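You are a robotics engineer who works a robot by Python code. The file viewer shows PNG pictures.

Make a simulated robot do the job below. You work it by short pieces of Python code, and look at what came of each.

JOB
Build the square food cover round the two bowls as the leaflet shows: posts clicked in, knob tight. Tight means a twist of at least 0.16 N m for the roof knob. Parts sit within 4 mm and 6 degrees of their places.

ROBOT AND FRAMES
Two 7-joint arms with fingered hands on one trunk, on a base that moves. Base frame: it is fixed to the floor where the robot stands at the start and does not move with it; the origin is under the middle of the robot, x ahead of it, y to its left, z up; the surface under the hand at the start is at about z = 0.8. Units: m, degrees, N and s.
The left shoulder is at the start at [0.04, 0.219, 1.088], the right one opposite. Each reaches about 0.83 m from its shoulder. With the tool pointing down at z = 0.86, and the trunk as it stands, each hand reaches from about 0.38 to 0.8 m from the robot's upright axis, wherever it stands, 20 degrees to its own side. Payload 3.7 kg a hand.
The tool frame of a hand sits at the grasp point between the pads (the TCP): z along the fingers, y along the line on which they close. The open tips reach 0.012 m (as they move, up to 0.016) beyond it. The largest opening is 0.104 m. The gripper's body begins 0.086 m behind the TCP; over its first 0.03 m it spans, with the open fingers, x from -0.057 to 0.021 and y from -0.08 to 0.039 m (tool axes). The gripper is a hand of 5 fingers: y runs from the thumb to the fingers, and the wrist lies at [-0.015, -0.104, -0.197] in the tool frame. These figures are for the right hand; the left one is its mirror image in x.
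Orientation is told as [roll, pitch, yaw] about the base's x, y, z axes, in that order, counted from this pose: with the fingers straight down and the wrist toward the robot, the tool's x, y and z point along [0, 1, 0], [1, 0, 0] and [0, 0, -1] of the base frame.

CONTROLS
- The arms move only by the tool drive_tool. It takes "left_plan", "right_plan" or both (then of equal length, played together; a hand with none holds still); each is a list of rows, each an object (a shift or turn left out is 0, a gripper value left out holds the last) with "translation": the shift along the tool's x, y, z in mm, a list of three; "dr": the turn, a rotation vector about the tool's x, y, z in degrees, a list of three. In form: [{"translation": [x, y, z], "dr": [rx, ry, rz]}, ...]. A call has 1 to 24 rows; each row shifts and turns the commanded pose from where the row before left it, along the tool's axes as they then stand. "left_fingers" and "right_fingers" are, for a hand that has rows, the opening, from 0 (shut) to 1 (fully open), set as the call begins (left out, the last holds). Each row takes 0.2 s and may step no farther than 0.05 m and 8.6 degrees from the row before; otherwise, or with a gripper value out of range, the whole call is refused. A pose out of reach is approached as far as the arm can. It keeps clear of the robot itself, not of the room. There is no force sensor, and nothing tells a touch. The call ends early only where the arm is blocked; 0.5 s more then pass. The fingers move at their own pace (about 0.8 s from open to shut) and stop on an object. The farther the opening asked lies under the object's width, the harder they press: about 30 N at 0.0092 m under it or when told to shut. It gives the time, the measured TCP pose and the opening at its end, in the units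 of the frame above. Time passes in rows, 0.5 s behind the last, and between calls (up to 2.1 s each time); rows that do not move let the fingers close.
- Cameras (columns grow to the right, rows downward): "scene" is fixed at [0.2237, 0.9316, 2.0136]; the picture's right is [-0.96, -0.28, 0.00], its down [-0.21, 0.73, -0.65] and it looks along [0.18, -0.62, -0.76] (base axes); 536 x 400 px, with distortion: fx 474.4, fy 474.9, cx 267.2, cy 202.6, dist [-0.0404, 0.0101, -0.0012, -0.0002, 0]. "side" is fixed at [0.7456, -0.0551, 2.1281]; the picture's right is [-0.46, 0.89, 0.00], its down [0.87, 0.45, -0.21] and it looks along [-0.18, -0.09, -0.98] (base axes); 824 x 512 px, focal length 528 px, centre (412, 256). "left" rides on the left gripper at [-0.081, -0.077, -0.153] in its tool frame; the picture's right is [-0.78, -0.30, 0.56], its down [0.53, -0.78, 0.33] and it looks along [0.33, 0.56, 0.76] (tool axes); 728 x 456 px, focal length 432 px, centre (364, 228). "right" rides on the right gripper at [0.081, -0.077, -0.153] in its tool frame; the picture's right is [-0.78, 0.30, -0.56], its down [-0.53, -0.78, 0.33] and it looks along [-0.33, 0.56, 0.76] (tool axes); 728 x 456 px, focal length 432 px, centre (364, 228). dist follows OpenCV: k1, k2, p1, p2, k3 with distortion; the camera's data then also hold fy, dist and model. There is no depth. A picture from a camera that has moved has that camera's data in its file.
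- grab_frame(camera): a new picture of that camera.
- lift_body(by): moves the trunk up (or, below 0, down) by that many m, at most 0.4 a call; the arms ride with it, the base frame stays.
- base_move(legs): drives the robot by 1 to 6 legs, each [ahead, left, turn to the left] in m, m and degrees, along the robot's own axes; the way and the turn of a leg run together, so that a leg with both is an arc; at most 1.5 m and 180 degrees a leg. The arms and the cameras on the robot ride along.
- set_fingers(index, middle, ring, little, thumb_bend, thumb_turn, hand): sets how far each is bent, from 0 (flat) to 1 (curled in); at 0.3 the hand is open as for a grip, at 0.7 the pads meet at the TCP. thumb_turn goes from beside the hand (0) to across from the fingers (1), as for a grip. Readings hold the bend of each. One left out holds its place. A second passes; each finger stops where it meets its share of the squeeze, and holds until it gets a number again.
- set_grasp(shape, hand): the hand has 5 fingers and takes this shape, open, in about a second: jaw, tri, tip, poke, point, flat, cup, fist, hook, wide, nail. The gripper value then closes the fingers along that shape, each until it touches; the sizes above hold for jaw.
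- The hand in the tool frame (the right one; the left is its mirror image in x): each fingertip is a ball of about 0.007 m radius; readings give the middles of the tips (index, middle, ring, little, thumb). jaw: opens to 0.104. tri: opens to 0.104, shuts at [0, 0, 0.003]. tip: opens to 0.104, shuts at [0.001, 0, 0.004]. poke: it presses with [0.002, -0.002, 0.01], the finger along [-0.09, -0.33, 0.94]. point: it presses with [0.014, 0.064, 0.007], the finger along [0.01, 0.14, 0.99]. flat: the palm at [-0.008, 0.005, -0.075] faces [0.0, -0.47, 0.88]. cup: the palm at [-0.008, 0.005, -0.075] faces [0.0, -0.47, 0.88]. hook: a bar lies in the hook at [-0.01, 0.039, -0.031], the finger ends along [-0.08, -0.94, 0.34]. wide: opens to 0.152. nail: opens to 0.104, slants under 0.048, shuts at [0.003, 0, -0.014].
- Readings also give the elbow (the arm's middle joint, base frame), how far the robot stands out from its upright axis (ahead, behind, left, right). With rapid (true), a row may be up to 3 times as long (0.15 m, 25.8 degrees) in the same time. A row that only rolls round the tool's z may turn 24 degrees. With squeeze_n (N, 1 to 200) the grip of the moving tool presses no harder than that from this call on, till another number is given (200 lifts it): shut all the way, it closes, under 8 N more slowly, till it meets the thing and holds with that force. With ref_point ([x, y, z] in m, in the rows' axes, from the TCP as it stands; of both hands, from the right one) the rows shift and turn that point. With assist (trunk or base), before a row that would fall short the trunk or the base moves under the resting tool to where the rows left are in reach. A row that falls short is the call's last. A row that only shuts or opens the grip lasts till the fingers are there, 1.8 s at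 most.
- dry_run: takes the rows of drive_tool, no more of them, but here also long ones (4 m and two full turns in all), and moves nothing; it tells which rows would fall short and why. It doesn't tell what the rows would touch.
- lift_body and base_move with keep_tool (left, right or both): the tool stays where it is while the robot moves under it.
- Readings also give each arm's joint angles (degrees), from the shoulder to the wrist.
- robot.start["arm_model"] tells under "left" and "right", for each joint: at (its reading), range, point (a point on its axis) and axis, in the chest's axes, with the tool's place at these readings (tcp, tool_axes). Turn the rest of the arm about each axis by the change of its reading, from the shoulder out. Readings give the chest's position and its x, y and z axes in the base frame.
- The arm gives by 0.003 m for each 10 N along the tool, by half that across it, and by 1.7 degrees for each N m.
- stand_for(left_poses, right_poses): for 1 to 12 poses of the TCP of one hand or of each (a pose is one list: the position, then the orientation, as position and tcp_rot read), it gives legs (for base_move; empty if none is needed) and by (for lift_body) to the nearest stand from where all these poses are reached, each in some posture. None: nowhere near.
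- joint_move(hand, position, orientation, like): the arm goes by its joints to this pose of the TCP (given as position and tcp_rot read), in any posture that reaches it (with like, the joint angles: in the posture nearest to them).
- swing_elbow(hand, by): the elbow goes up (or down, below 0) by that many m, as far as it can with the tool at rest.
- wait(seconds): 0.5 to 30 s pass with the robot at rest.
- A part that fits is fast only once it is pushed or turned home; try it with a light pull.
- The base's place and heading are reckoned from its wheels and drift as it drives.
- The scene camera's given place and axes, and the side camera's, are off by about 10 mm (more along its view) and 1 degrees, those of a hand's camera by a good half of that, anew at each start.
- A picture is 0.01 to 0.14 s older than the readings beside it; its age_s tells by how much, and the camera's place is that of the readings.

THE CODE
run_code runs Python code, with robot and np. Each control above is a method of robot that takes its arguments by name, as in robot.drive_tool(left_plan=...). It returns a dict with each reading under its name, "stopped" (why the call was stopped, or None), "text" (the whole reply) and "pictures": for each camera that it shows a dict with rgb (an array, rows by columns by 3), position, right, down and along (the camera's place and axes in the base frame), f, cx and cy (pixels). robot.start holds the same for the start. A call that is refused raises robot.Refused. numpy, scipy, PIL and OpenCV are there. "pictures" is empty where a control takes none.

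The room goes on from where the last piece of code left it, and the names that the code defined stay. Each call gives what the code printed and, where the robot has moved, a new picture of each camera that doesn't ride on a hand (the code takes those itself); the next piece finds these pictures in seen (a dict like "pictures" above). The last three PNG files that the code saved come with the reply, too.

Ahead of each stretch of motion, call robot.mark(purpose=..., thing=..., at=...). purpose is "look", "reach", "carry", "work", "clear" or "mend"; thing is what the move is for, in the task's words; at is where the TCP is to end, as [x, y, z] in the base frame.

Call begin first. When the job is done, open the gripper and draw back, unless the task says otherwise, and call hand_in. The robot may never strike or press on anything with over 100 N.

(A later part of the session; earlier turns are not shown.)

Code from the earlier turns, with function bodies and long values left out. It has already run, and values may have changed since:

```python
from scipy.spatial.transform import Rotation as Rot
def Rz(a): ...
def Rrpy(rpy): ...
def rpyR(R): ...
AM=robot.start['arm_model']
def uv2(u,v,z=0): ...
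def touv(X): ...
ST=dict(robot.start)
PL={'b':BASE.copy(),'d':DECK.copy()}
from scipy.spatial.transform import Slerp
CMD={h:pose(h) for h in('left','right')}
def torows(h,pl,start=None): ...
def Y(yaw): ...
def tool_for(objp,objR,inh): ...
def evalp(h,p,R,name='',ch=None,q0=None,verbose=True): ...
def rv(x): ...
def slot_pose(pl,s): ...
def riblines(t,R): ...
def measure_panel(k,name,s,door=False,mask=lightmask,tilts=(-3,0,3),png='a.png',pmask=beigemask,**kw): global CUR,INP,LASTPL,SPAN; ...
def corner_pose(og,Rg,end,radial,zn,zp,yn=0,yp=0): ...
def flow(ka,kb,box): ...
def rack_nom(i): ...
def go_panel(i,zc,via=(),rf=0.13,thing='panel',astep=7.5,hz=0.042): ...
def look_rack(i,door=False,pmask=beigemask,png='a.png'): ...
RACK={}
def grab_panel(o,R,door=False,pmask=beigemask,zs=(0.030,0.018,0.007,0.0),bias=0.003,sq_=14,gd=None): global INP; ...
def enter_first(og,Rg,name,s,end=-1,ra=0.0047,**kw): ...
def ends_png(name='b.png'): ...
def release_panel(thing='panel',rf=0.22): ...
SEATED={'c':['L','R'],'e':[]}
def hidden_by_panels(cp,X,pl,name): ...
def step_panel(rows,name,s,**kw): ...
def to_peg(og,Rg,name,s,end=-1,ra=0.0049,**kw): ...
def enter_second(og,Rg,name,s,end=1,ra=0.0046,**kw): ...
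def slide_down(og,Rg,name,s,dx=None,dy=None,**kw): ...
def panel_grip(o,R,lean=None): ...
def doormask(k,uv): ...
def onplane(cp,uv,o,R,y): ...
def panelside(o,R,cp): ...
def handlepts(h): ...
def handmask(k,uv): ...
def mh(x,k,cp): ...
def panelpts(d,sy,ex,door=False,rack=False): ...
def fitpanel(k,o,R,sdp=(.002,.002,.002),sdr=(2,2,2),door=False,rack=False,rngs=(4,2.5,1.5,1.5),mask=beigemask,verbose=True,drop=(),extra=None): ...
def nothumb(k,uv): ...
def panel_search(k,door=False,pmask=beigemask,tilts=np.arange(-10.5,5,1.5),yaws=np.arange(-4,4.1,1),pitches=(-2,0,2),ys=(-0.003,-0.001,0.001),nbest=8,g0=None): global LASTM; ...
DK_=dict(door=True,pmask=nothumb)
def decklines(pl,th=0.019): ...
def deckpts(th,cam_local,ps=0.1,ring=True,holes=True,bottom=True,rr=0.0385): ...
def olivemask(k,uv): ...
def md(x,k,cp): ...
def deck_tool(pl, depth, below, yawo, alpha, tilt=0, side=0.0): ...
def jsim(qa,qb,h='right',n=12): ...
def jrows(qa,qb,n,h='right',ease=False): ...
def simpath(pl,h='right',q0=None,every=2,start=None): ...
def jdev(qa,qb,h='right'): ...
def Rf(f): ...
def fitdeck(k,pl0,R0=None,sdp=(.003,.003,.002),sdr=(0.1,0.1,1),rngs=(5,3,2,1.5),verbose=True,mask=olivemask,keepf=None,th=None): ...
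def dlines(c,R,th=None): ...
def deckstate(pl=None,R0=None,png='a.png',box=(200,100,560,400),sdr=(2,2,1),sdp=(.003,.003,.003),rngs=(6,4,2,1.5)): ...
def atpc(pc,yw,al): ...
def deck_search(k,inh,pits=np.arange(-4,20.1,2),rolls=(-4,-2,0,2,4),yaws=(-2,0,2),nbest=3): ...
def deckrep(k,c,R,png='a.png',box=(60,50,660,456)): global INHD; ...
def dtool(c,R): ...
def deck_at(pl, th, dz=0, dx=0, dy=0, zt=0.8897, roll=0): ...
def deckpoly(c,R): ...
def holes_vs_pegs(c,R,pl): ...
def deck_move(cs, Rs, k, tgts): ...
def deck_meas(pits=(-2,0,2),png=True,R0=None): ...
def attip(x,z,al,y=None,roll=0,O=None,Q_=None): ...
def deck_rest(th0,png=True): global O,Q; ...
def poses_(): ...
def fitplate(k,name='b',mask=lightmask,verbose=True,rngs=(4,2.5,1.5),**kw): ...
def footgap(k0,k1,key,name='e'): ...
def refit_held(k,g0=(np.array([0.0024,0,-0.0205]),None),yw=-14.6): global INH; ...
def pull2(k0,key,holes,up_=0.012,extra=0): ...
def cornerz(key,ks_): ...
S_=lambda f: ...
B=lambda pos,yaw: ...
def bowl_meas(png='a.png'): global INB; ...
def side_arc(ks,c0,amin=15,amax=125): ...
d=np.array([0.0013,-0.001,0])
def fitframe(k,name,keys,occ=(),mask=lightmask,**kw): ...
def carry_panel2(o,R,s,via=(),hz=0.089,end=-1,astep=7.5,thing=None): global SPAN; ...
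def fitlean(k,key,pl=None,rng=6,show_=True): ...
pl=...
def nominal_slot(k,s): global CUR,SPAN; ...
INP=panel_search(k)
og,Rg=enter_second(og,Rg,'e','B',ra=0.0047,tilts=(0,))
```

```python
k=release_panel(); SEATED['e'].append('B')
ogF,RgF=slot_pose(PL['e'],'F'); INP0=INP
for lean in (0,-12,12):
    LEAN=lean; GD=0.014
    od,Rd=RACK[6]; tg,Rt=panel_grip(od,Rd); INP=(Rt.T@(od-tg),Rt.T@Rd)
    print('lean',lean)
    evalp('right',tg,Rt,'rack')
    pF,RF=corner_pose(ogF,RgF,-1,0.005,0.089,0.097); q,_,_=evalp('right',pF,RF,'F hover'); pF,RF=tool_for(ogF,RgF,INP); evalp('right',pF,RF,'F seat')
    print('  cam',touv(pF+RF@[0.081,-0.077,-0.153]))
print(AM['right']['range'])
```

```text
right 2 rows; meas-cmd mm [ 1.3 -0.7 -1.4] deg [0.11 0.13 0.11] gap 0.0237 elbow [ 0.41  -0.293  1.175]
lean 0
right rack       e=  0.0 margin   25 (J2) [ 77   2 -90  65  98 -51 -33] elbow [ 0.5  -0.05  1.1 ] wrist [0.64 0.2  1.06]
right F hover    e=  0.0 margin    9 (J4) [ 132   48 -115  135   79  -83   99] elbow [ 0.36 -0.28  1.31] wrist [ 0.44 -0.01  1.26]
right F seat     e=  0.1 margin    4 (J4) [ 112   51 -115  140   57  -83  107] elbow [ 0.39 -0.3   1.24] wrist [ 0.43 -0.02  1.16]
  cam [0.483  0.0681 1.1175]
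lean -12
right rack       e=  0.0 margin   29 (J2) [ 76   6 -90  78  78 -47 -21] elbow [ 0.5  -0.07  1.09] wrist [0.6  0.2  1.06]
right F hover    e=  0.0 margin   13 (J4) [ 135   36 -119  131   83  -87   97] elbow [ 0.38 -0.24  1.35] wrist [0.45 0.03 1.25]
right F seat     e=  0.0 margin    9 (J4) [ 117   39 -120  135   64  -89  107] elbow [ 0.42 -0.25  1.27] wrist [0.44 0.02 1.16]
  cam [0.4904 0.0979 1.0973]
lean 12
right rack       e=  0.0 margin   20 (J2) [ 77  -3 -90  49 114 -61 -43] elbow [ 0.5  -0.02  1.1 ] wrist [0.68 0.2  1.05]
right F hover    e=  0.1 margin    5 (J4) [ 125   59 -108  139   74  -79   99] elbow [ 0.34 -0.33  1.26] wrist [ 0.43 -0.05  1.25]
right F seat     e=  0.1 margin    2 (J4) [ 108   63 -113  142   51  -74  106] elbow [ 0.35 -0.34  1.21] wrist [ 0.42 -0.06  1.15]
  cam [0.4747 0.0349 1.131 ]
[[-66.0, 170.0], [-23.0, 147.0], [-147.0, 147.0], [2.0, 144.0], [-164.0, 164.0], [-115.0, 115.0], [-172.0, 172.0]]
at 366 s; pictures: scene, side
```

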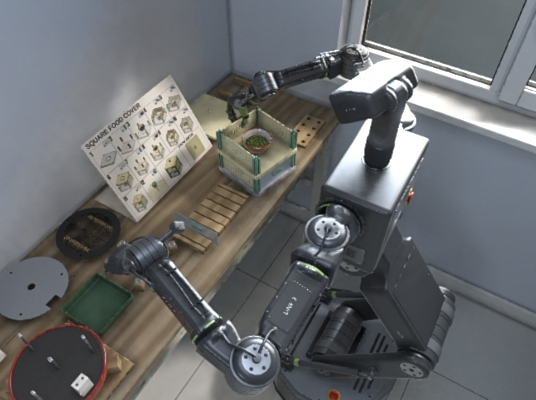

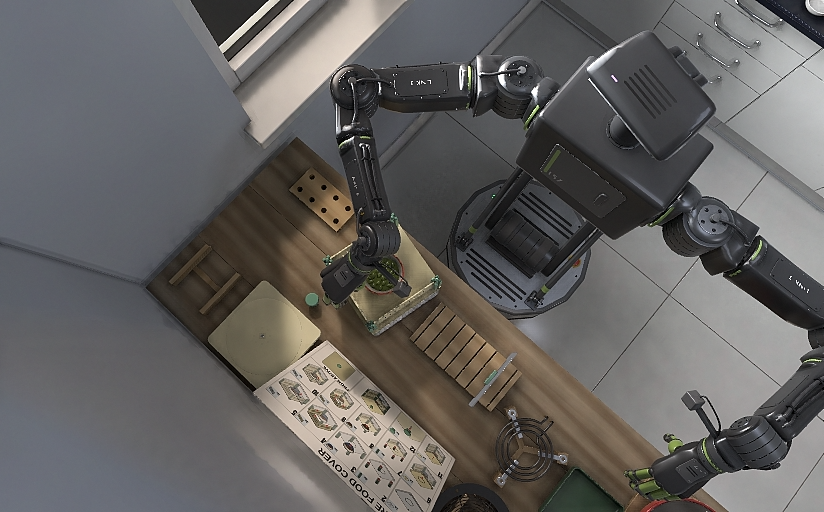

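```python
LEAN=-12; GD=0.014
od,Rd=RACK[6]; tg,Rt=panel_grip(od,Rd); INP=(Rt.T@(od-tg),Rt.T@Rd)
p,Rc=CMD['right']
pl=[(p+[0,0,0.05],Rc),(uv2(0.64,0.1,1.012),Rrpy(0,0,40)),(tg+[0,0,0.04],Rt),(tg,Rt),(tg+[0,0,0.06],Rt),tool_for(uv2(0.63,0.135,0.992),Rz(-19),INP),tool_for(uv2(0.60,0.06,1.01),Rz(-55),INP),tool_for(uv2(0.555,-0.005,1.008),Rz(-100),INP),corner_pose(ogF,RgF,-1,0.005,0.089,0.097),tool_for(ogF,RgF,INP)]
d=robot.dry_run(right_plan=torows('right',pl)); print(d['text'])
```

```text
Traceback (most recent call last):
  File "code272", line 4, in <module>
    pl=[(p+[0,0,0.05],Rc),(uv2(0.64,0.1,1.012),Rrpy(0,0,40)),(tg+[0,0,0.04],Rt),(tg,Rt),(tg+[0,0,0.06],Rt),tool_for(uv2(0.63,0.135,0.992),Rz(-19),INP),tool_for(uv2(0.60,0.06,1.01),Rz(-55),INP),tool_for(uv2(0.555,-0.005,1.008),Rz(-100),INP),corner_pose(ogF,RgF,-1,0.005,0.089,0.097),tool_for(ogF,RgF,INP)]
                                               ~~~~^^^^^^^^
TypeError: Rrpy() takes 1 positional argument but 3 were given
at 366 s; pictures: none, as the robot has not moved
```

```python
pl=[(p+[0,0,0.05],Rc),(uv2(0.64,0.1,1.012),Y(40)),(tg+[0,0,0.04],Rt),(tg,Rt),(tg+[0,0,0.06],Rt),tool_for(uv2(0.63,0.135,0.992),Rz(-19),INP),tool_for(uv2(0.60,0.06,1.01),Rz(-55),INP),tool_for(uv2(0.555,-0.005,1.008),Rz(-100),INP),corner_pose(ogF,RgF,-1,0.005,0.089,0.097),tool_for(ogF,RgF,INP)]
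d=robot.dry_run(right_plan=torows('right',pl)); print(d['text']); print(rpyR(Y(40)),rpyR(Rt))
```

```text
every row is in reach
right fingertips at the last pose, as now bent (base frame): [[0.532, -0.165, 0.958], [0.524, -0.18, 0.961], [0.501, -0.171, 1.023], [0.495, -0.179, 1.031], [0.495, -0.154, 0.96]]
[ 0.  0. 40.] [-12.     0.    74.81]
at 366 s; pictures: scene, side
```

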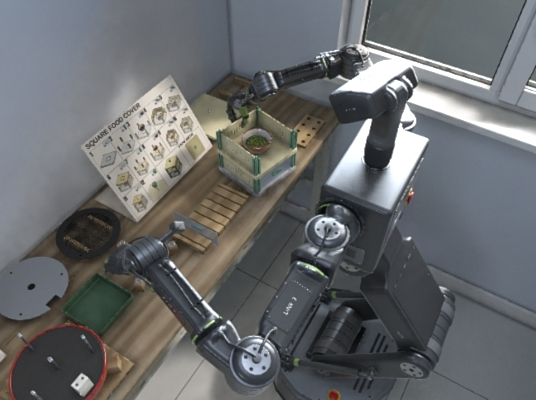

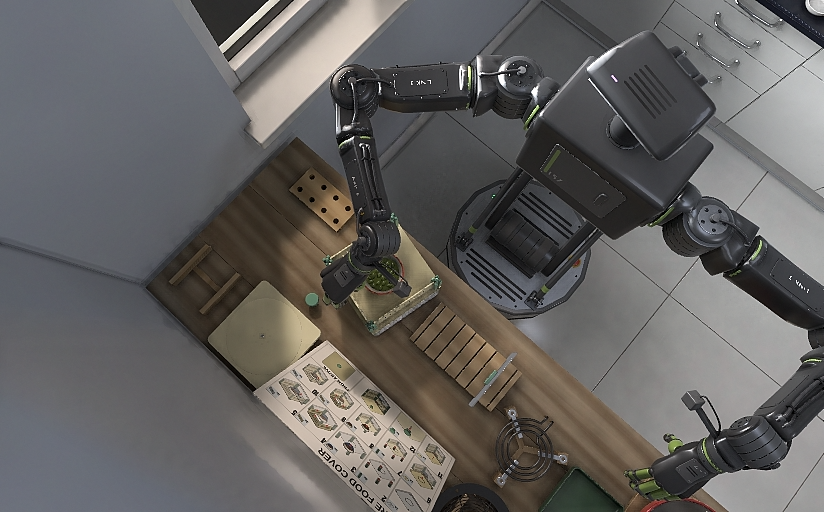

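```python
sl=Slerp([0,1],Rot.from_matrix([Rc,Rt]))
go_panel(6,1.014,via=[(uv2(0.66,0.10,1.014),sl(0.5).as_matrix()),(uv2(0.635,0.24,0.975),sl(0.88).as_matrix())],thing='door')
o,R=look_rack(6,door=True,pmask=doormask); print(touv(ST['right_elbow']))
```

```text
right 18 rows; meas-cmd mm [-0.1 -1.2 -1.6] deg [-0.03 -0.1   0.29] gap 0.0131 elbow [ 0.504 -0.085  1.133]
  panel scores [42, 42, 11, 59, 42, 10, 45, 59, 39] d [ 0.3 -1.4 -0.6] [-0.02 -0.06  0.04]
  panel [0.6297 0.3014 0.8064] [ 0.41 -0.08 -0.65] grip pt in tool [ 8.3  2.7 43.3]
[ 0.5038 -0.0855  1.1331]
at 370 s; pictures: scene, side, a.png
```

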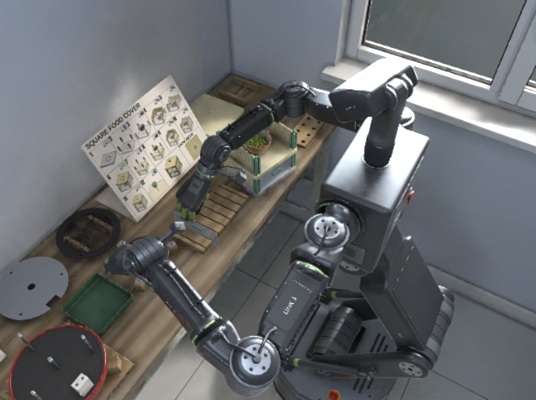

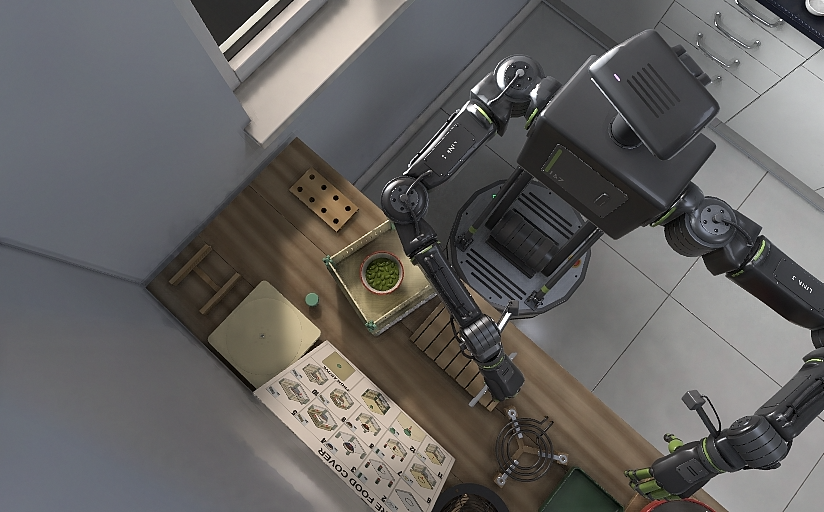

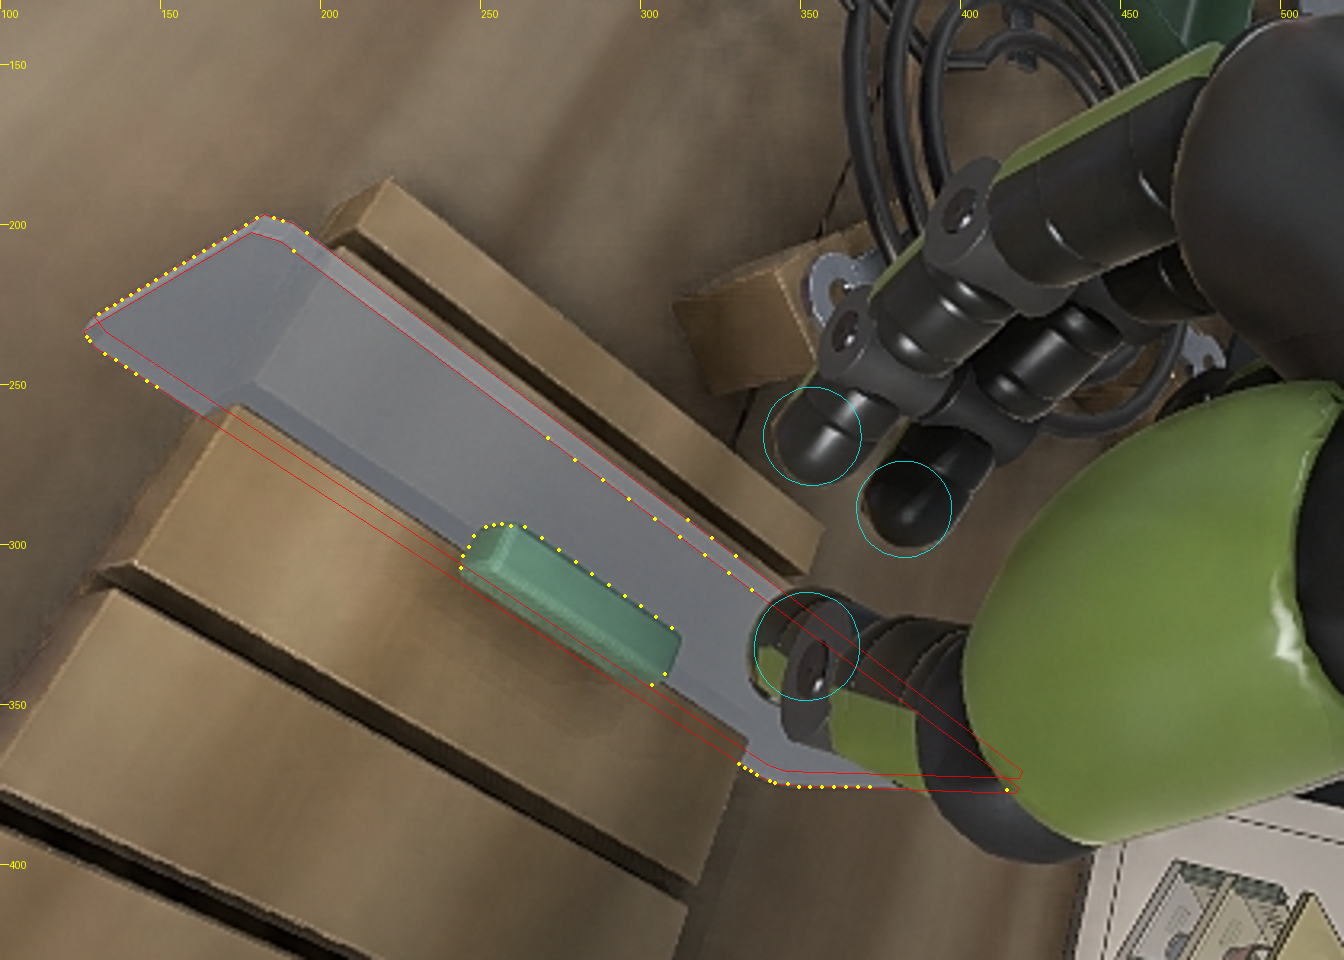

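```python
o,R=grab_panel(o,R,door=True,pmask=doormask,bias=0.0015)
print(touv(ST['right_elbow']))
```

```text
right 4 rows; meas-cmd mm [0.  2.6 0.6] deg [ 0.07 -0.12  0.15] gap 0.0131 elbow [ 0.497 -0.077  1.11 ]
  panel scores [15, 25, 49, 23, 53, 53, 38, 53, 34, 40] d [ 1.   0.4 -0.5] [ 0.02 -0.09  0.11]
  grip pt in tool [-0.1  0.8  2.3] bend [0.65, 0.65, 0.95, 0.96, 0.65, 1.0]
right 3 rows; meas-cmd mm [-1.   1.4  0.5] deg [ 0.16 -0.07  0.04] gap 0.0017 elbow [ 0.501 -0.079  1.108]
  panel scores [25, 21, 56, 27, 64, 29, 48, 64, 38, 46] d [0.1 0.4 0.5] [ 1.19  0.56 -0.19]
  held: grip pt in tool [-0.8 -0.4  2. ] [ 1.62  0.4  -0.73] gap 0.0017
[ 0.5014 -0.0788  1.1083]
at 373 s; pictures: scene, side, b.png
```

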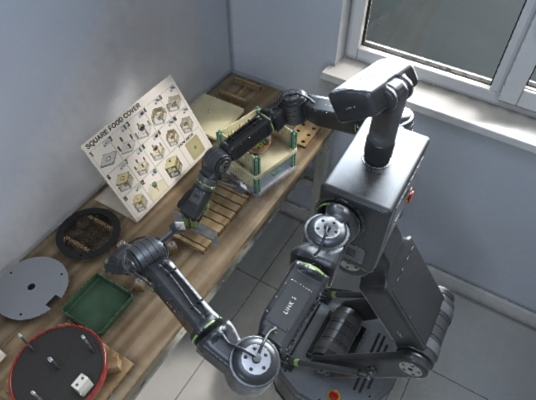

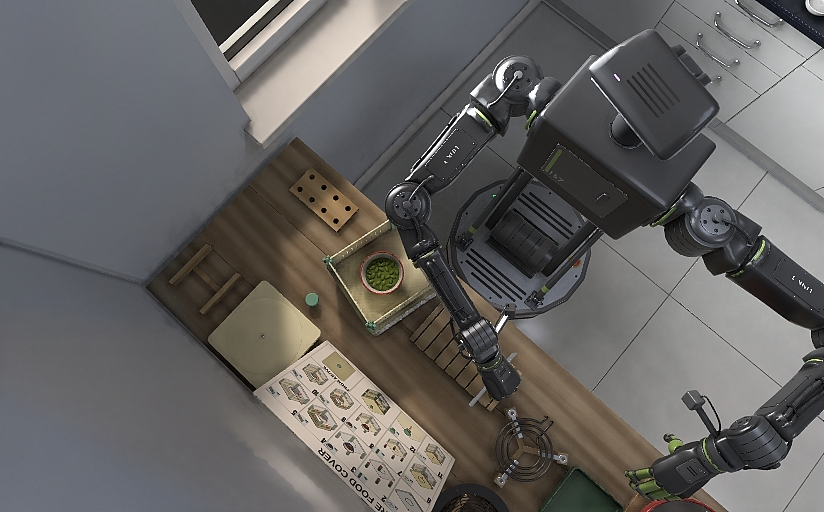

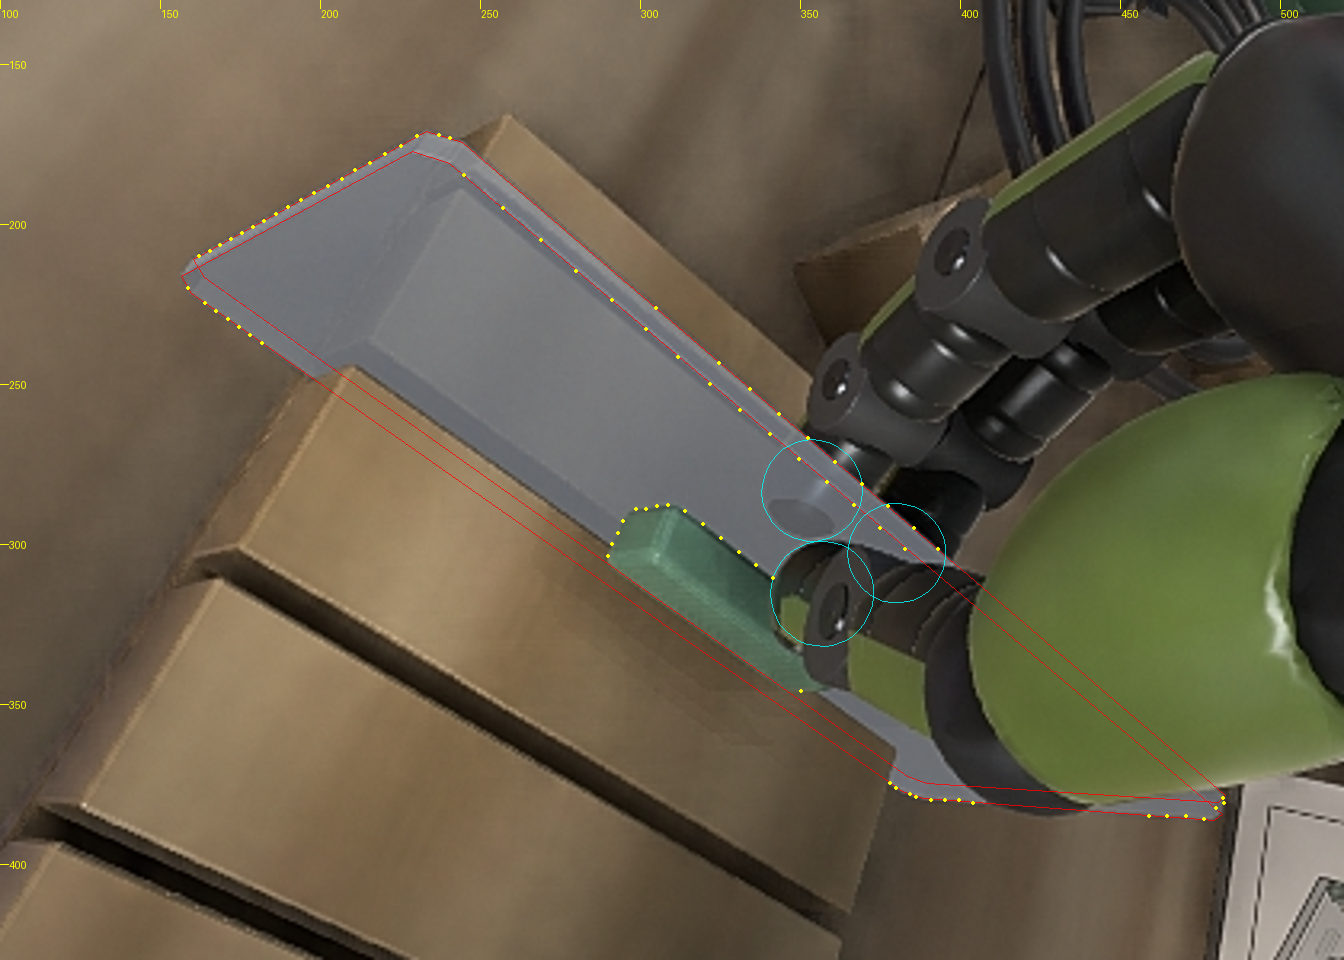

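```python
k=carry_panel2(o,R,'F',via=[(uv2(0.60,0.065,1.010),-55),(uv2(0.555,-0.005,1.008),-100)],astep=8.2)
INP=panel_search(k,**DK_)
og,Rg=measure_panel(k,'e','F',tilts=(0,),**DK_)
```

```text
22 rows
bottom z [0.818 0.844 0.864 0.899 0.926 0.948 0.967 0.983 0.992 0.999 1.004 1.008 1.01  1.01  1.01  1.01  1.009 1.009 1.008 1.003 0.997 0.995] v [np.float64(0.3), np.float64(0.3), np.float64(0.29), np.float64(0.28), np.float64(0.26), np.float64(0.23), np.float64(0.2), np.float64(0.16), np.float64(0.13), np.float64(0.12), np.float64(0.1), np.float64(0.08), np.float64(0.07), np.float64(0.06), np.float64(0.04), np.float64(0.03), np.float64(0.02), np.float64(0.01), np.float64(-0.01), np.float64(-0.02), np.float64(-0.02), np.float64(-0.03)]
right 22 rows; meas-cmd mm [-2.3  1.8  0.6] deg [ 0.1   0.41 -0.24] gap 0.0014 elbow [ 0.418 -0.254  1.288]
  search scores [101, 101, 101, 101, 77, 82, 77, 101] in-hand rot [-0.68  1.39 -2.91] grip pt [-0.4 -0.3  2.1]
  panel scores [101] d [-0. -0.  0.] [0.01 0.   0.  ]
  frame d [ 0.7  1.  -0. ] -0.11 tilt [-0.08 -0.01] posts [0.2 0.4 0.  0.5 0.  0.3] scores [264, 216, 202, 173]
  corners (radial,lateral,z): neg [ 3.5 -1.1 90.9] pos [ 6.4 -8.7 97. ] rot [-2.58 -2.12 -2.64] span 174.2
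at 378 s; pictures: scene, side, a.png
```

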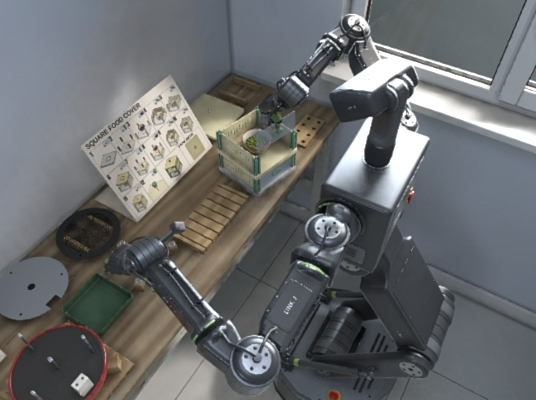

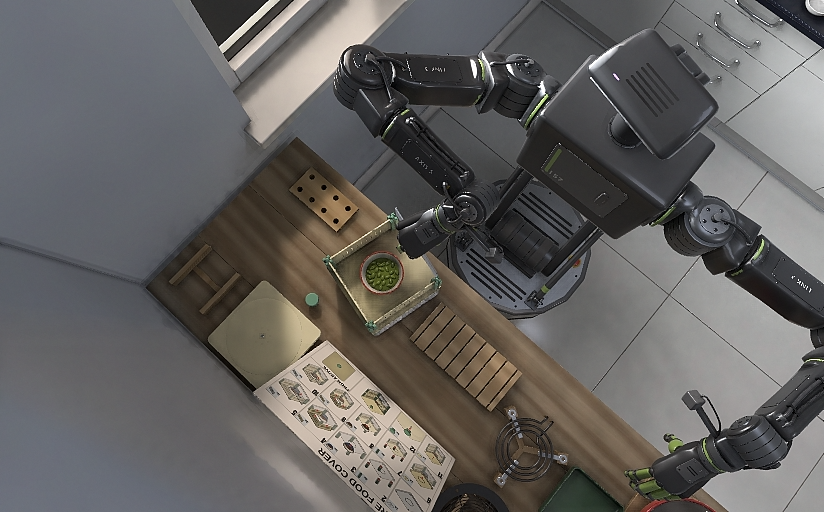

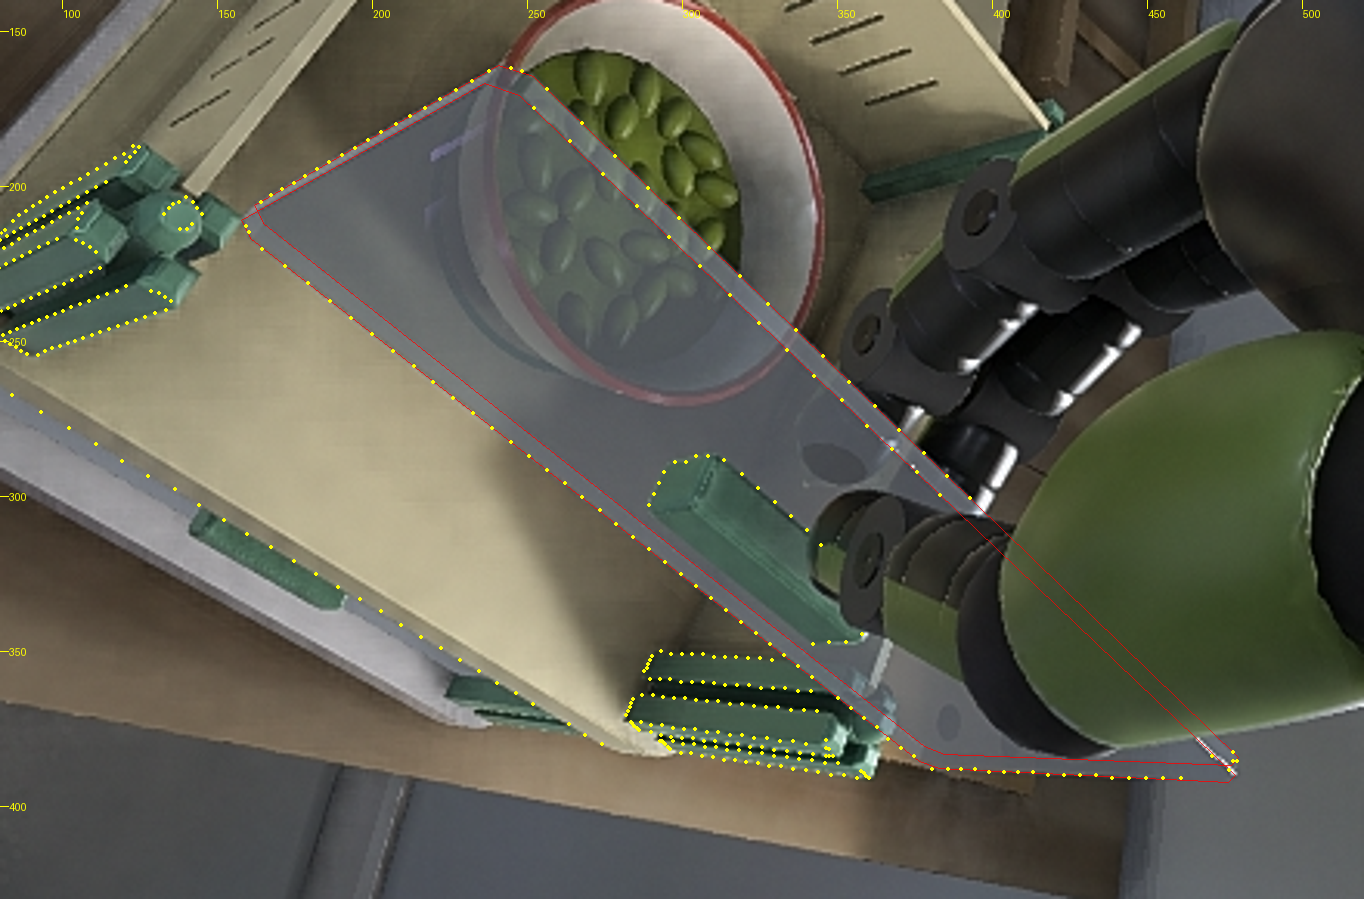

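```python
og,Rg=to_peg(og,Rg,'e','F',ra=0.0052,tilts=(0,),**DK_)
ends_png()
```

```text
right 4 rows; meas-cmd mm [ 0.3 -0.8 -1. ] deg [-0.34 -0.13  0.03] gap 0.0014 elbow [ 0.421 -0.253  1.281]
  lag [-0.1 -1.  -2.2]
  panel scores [106] d [-0.1 -0.2  0.2] [-0.09  0.08  0.02]
  frame d [ 0.1 -0.2 -0.7] -0.02 tilt [-0.09 -0.09] posts [-0.   0.1 -0.   0.6  0.2  0.4] scores [279, 262, 187, 177]
  corners (radial,lateral,z): neg [ 5.2  0.7 71.6] pos [ 5.   0.1 80.5] rot [ 0.04 -3.09 -0.23] span 174.5
at 379 s; pictures: scene, side, a.png, b.png
```

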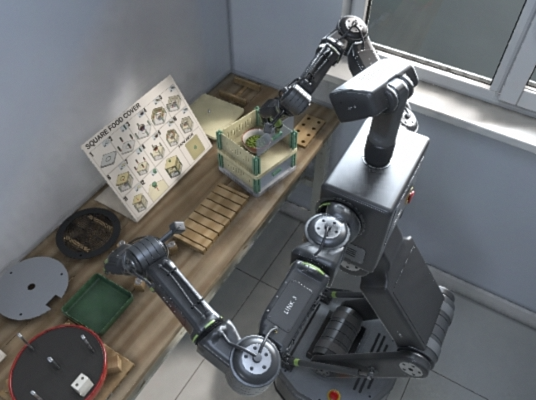

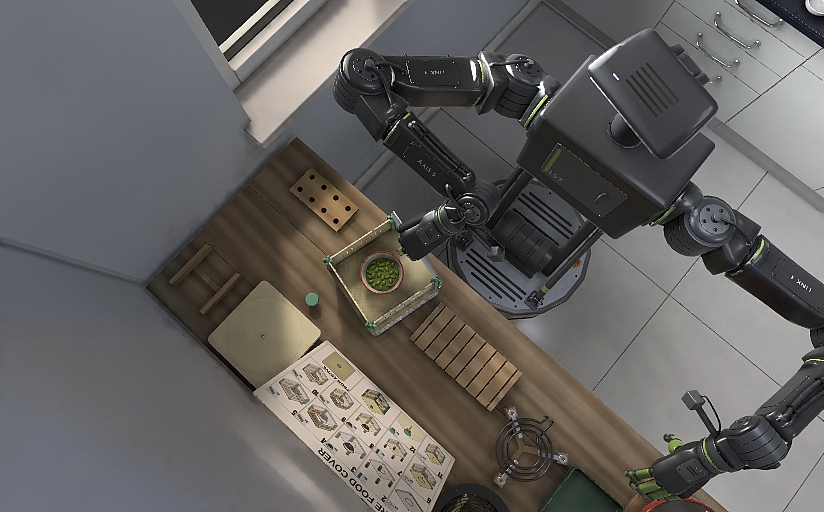

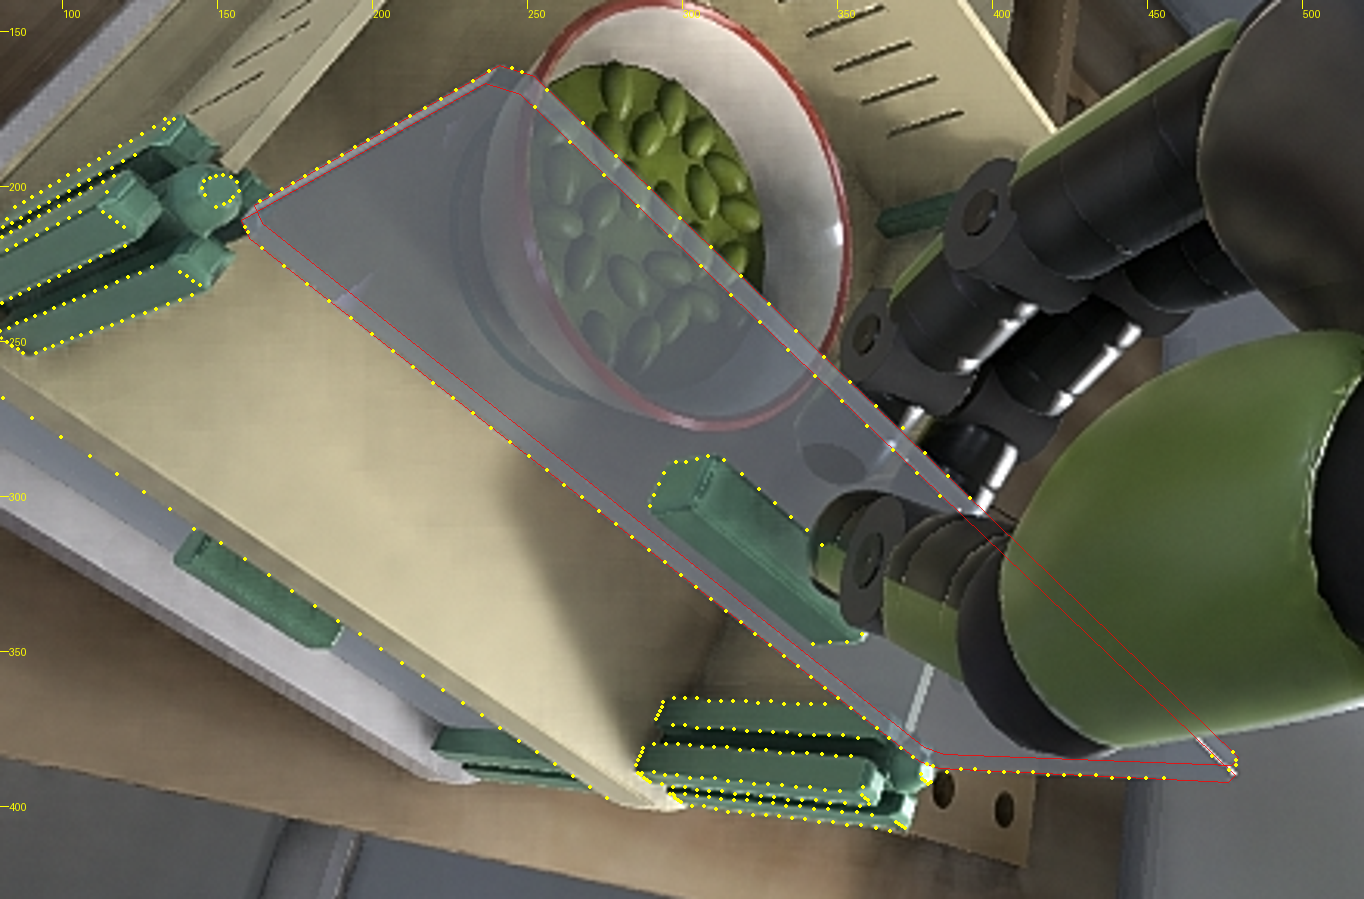

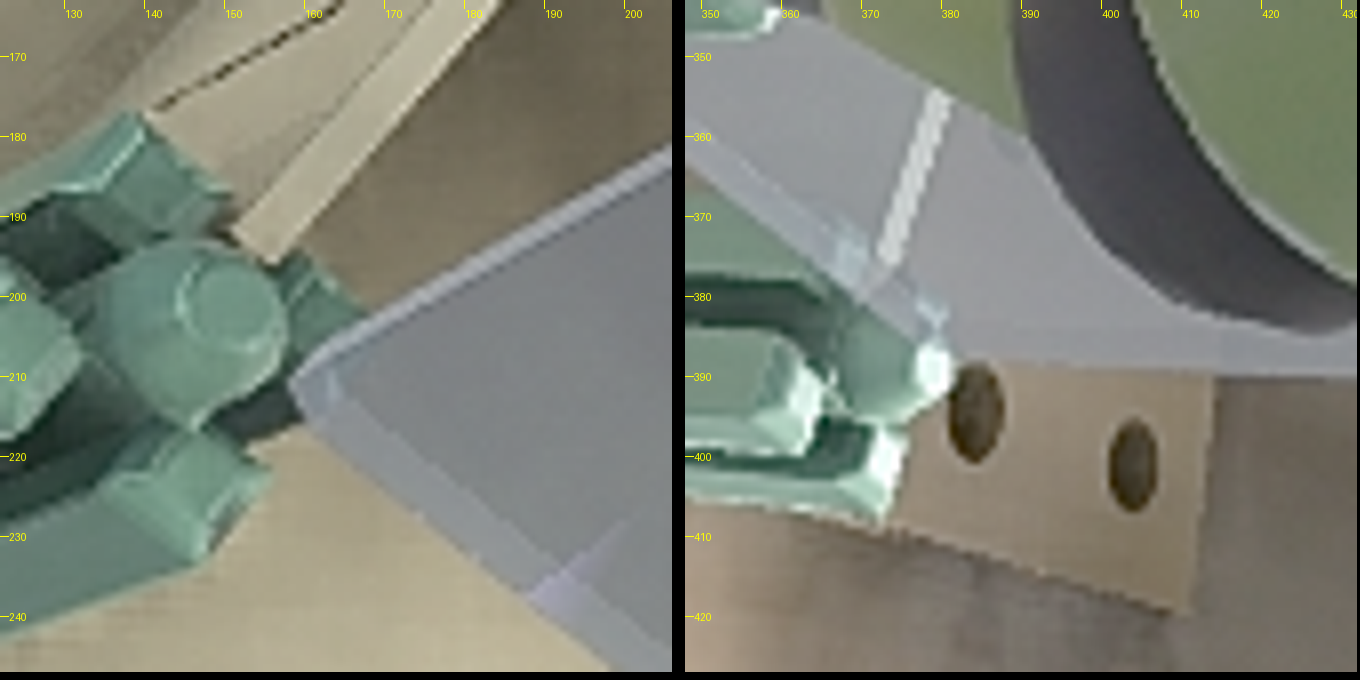

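```python
og,Rg=enter_first(og,Rg,'e','F',ra=0.005,tilts=(0,),**DK_)
ends_png()
```

```text
right 4 rows; meas-cmd mm [-0.7  0.4  1.3] deg [-0.13 -0.14 -0.17] gap 0.0014 elbow [ 0.423 -0.251  1.276]
  lag [0.2 0.1 1.7]
  panel scores [102] d [ 0. -0.  0.] [-0.03 -0.03 -0.02]
  frame d [ 0.6 -0.3  0.7] -0.18 tilt [-0.18 -0.04] posts [-0.1  0.  -0.1  0.3  0.1  0.5] scores [271, 220, 173, 164]
  corners (radial,lateral,z): neg [ 5.5  0.2 63.7] pos [ 4.3 -0.5 73. ] rot [ 0.13 -3.26 -0.24] span 174.1
at 380 s; pictures: scene, side, a.png, b.png
```

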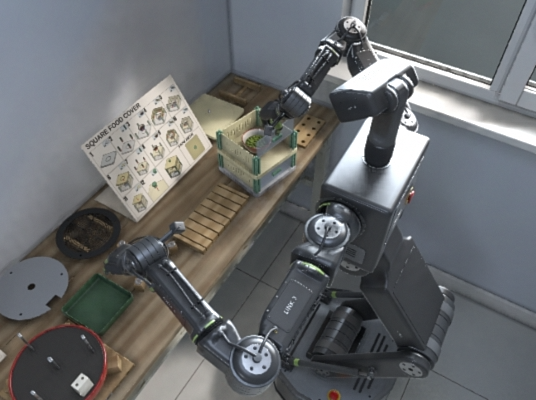

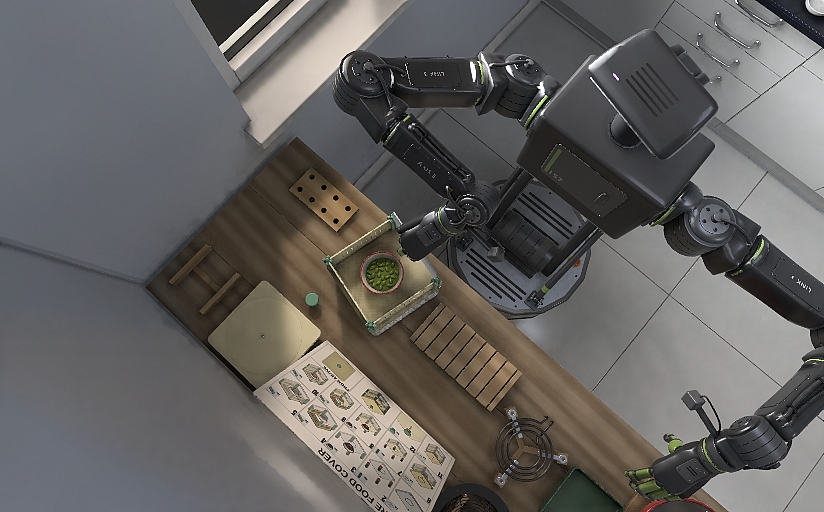

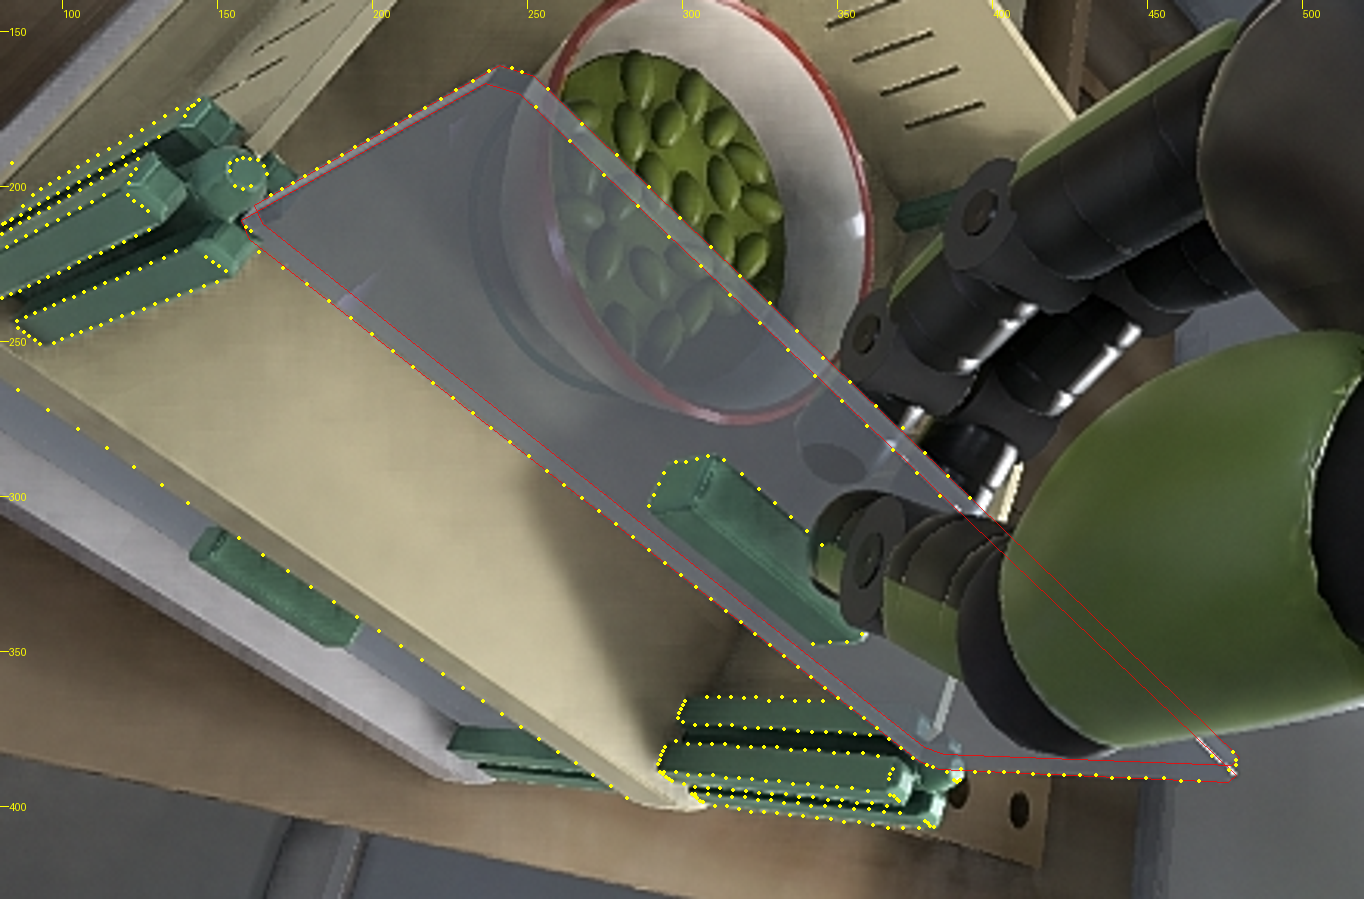

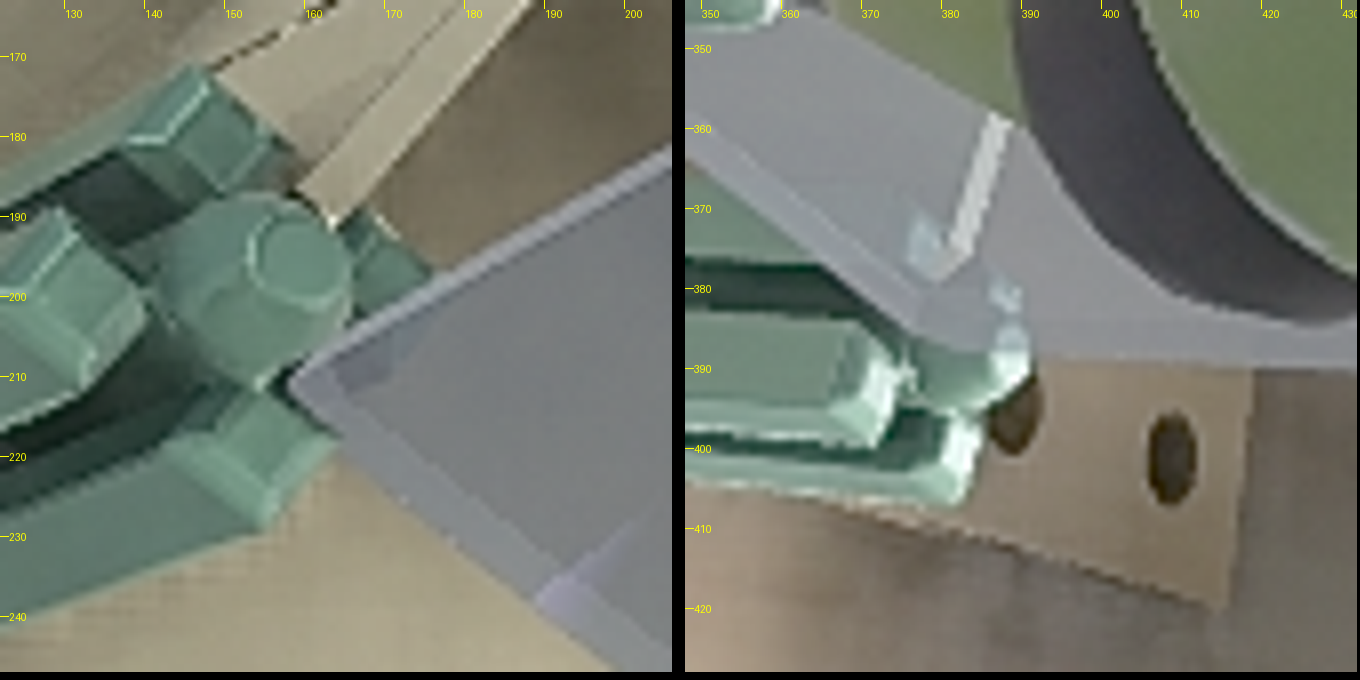

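```python
og,Rg=enter_second(og,Rg,'e','F',ra=0.0046,tilts=(0,),**DK_)
ends_png()
```

```text
right 3 rows; meas-cmd mm [-0.4 -1.  -0.7] deg [0.25 0.11 0.42] gap 0.0014 elbow [ 0.417 -0.269  1.266]
  lag [-0.1 -0.4 -0.1]
  panel scores [99] d [ 0.1 -0.  -0. ] [-0.04 -0.04 -0.  ]
  frame d [ 0.3 -1.1 -0.6] -0.04 tilt [-0.27 -0.  ] posts [-0.2  0.1 -0.6  0.6  0.2  0.7] scores [251, 151, 165, 100]
  corners (radial,lateral,z): neg [ 4.5 -0.9 60.2] pos [ 5.7  0.1 60.2] rot [-0.25  0.02  0.34] span 174.8
at 381 s; pictures: scene, side, a.png, b.png
```

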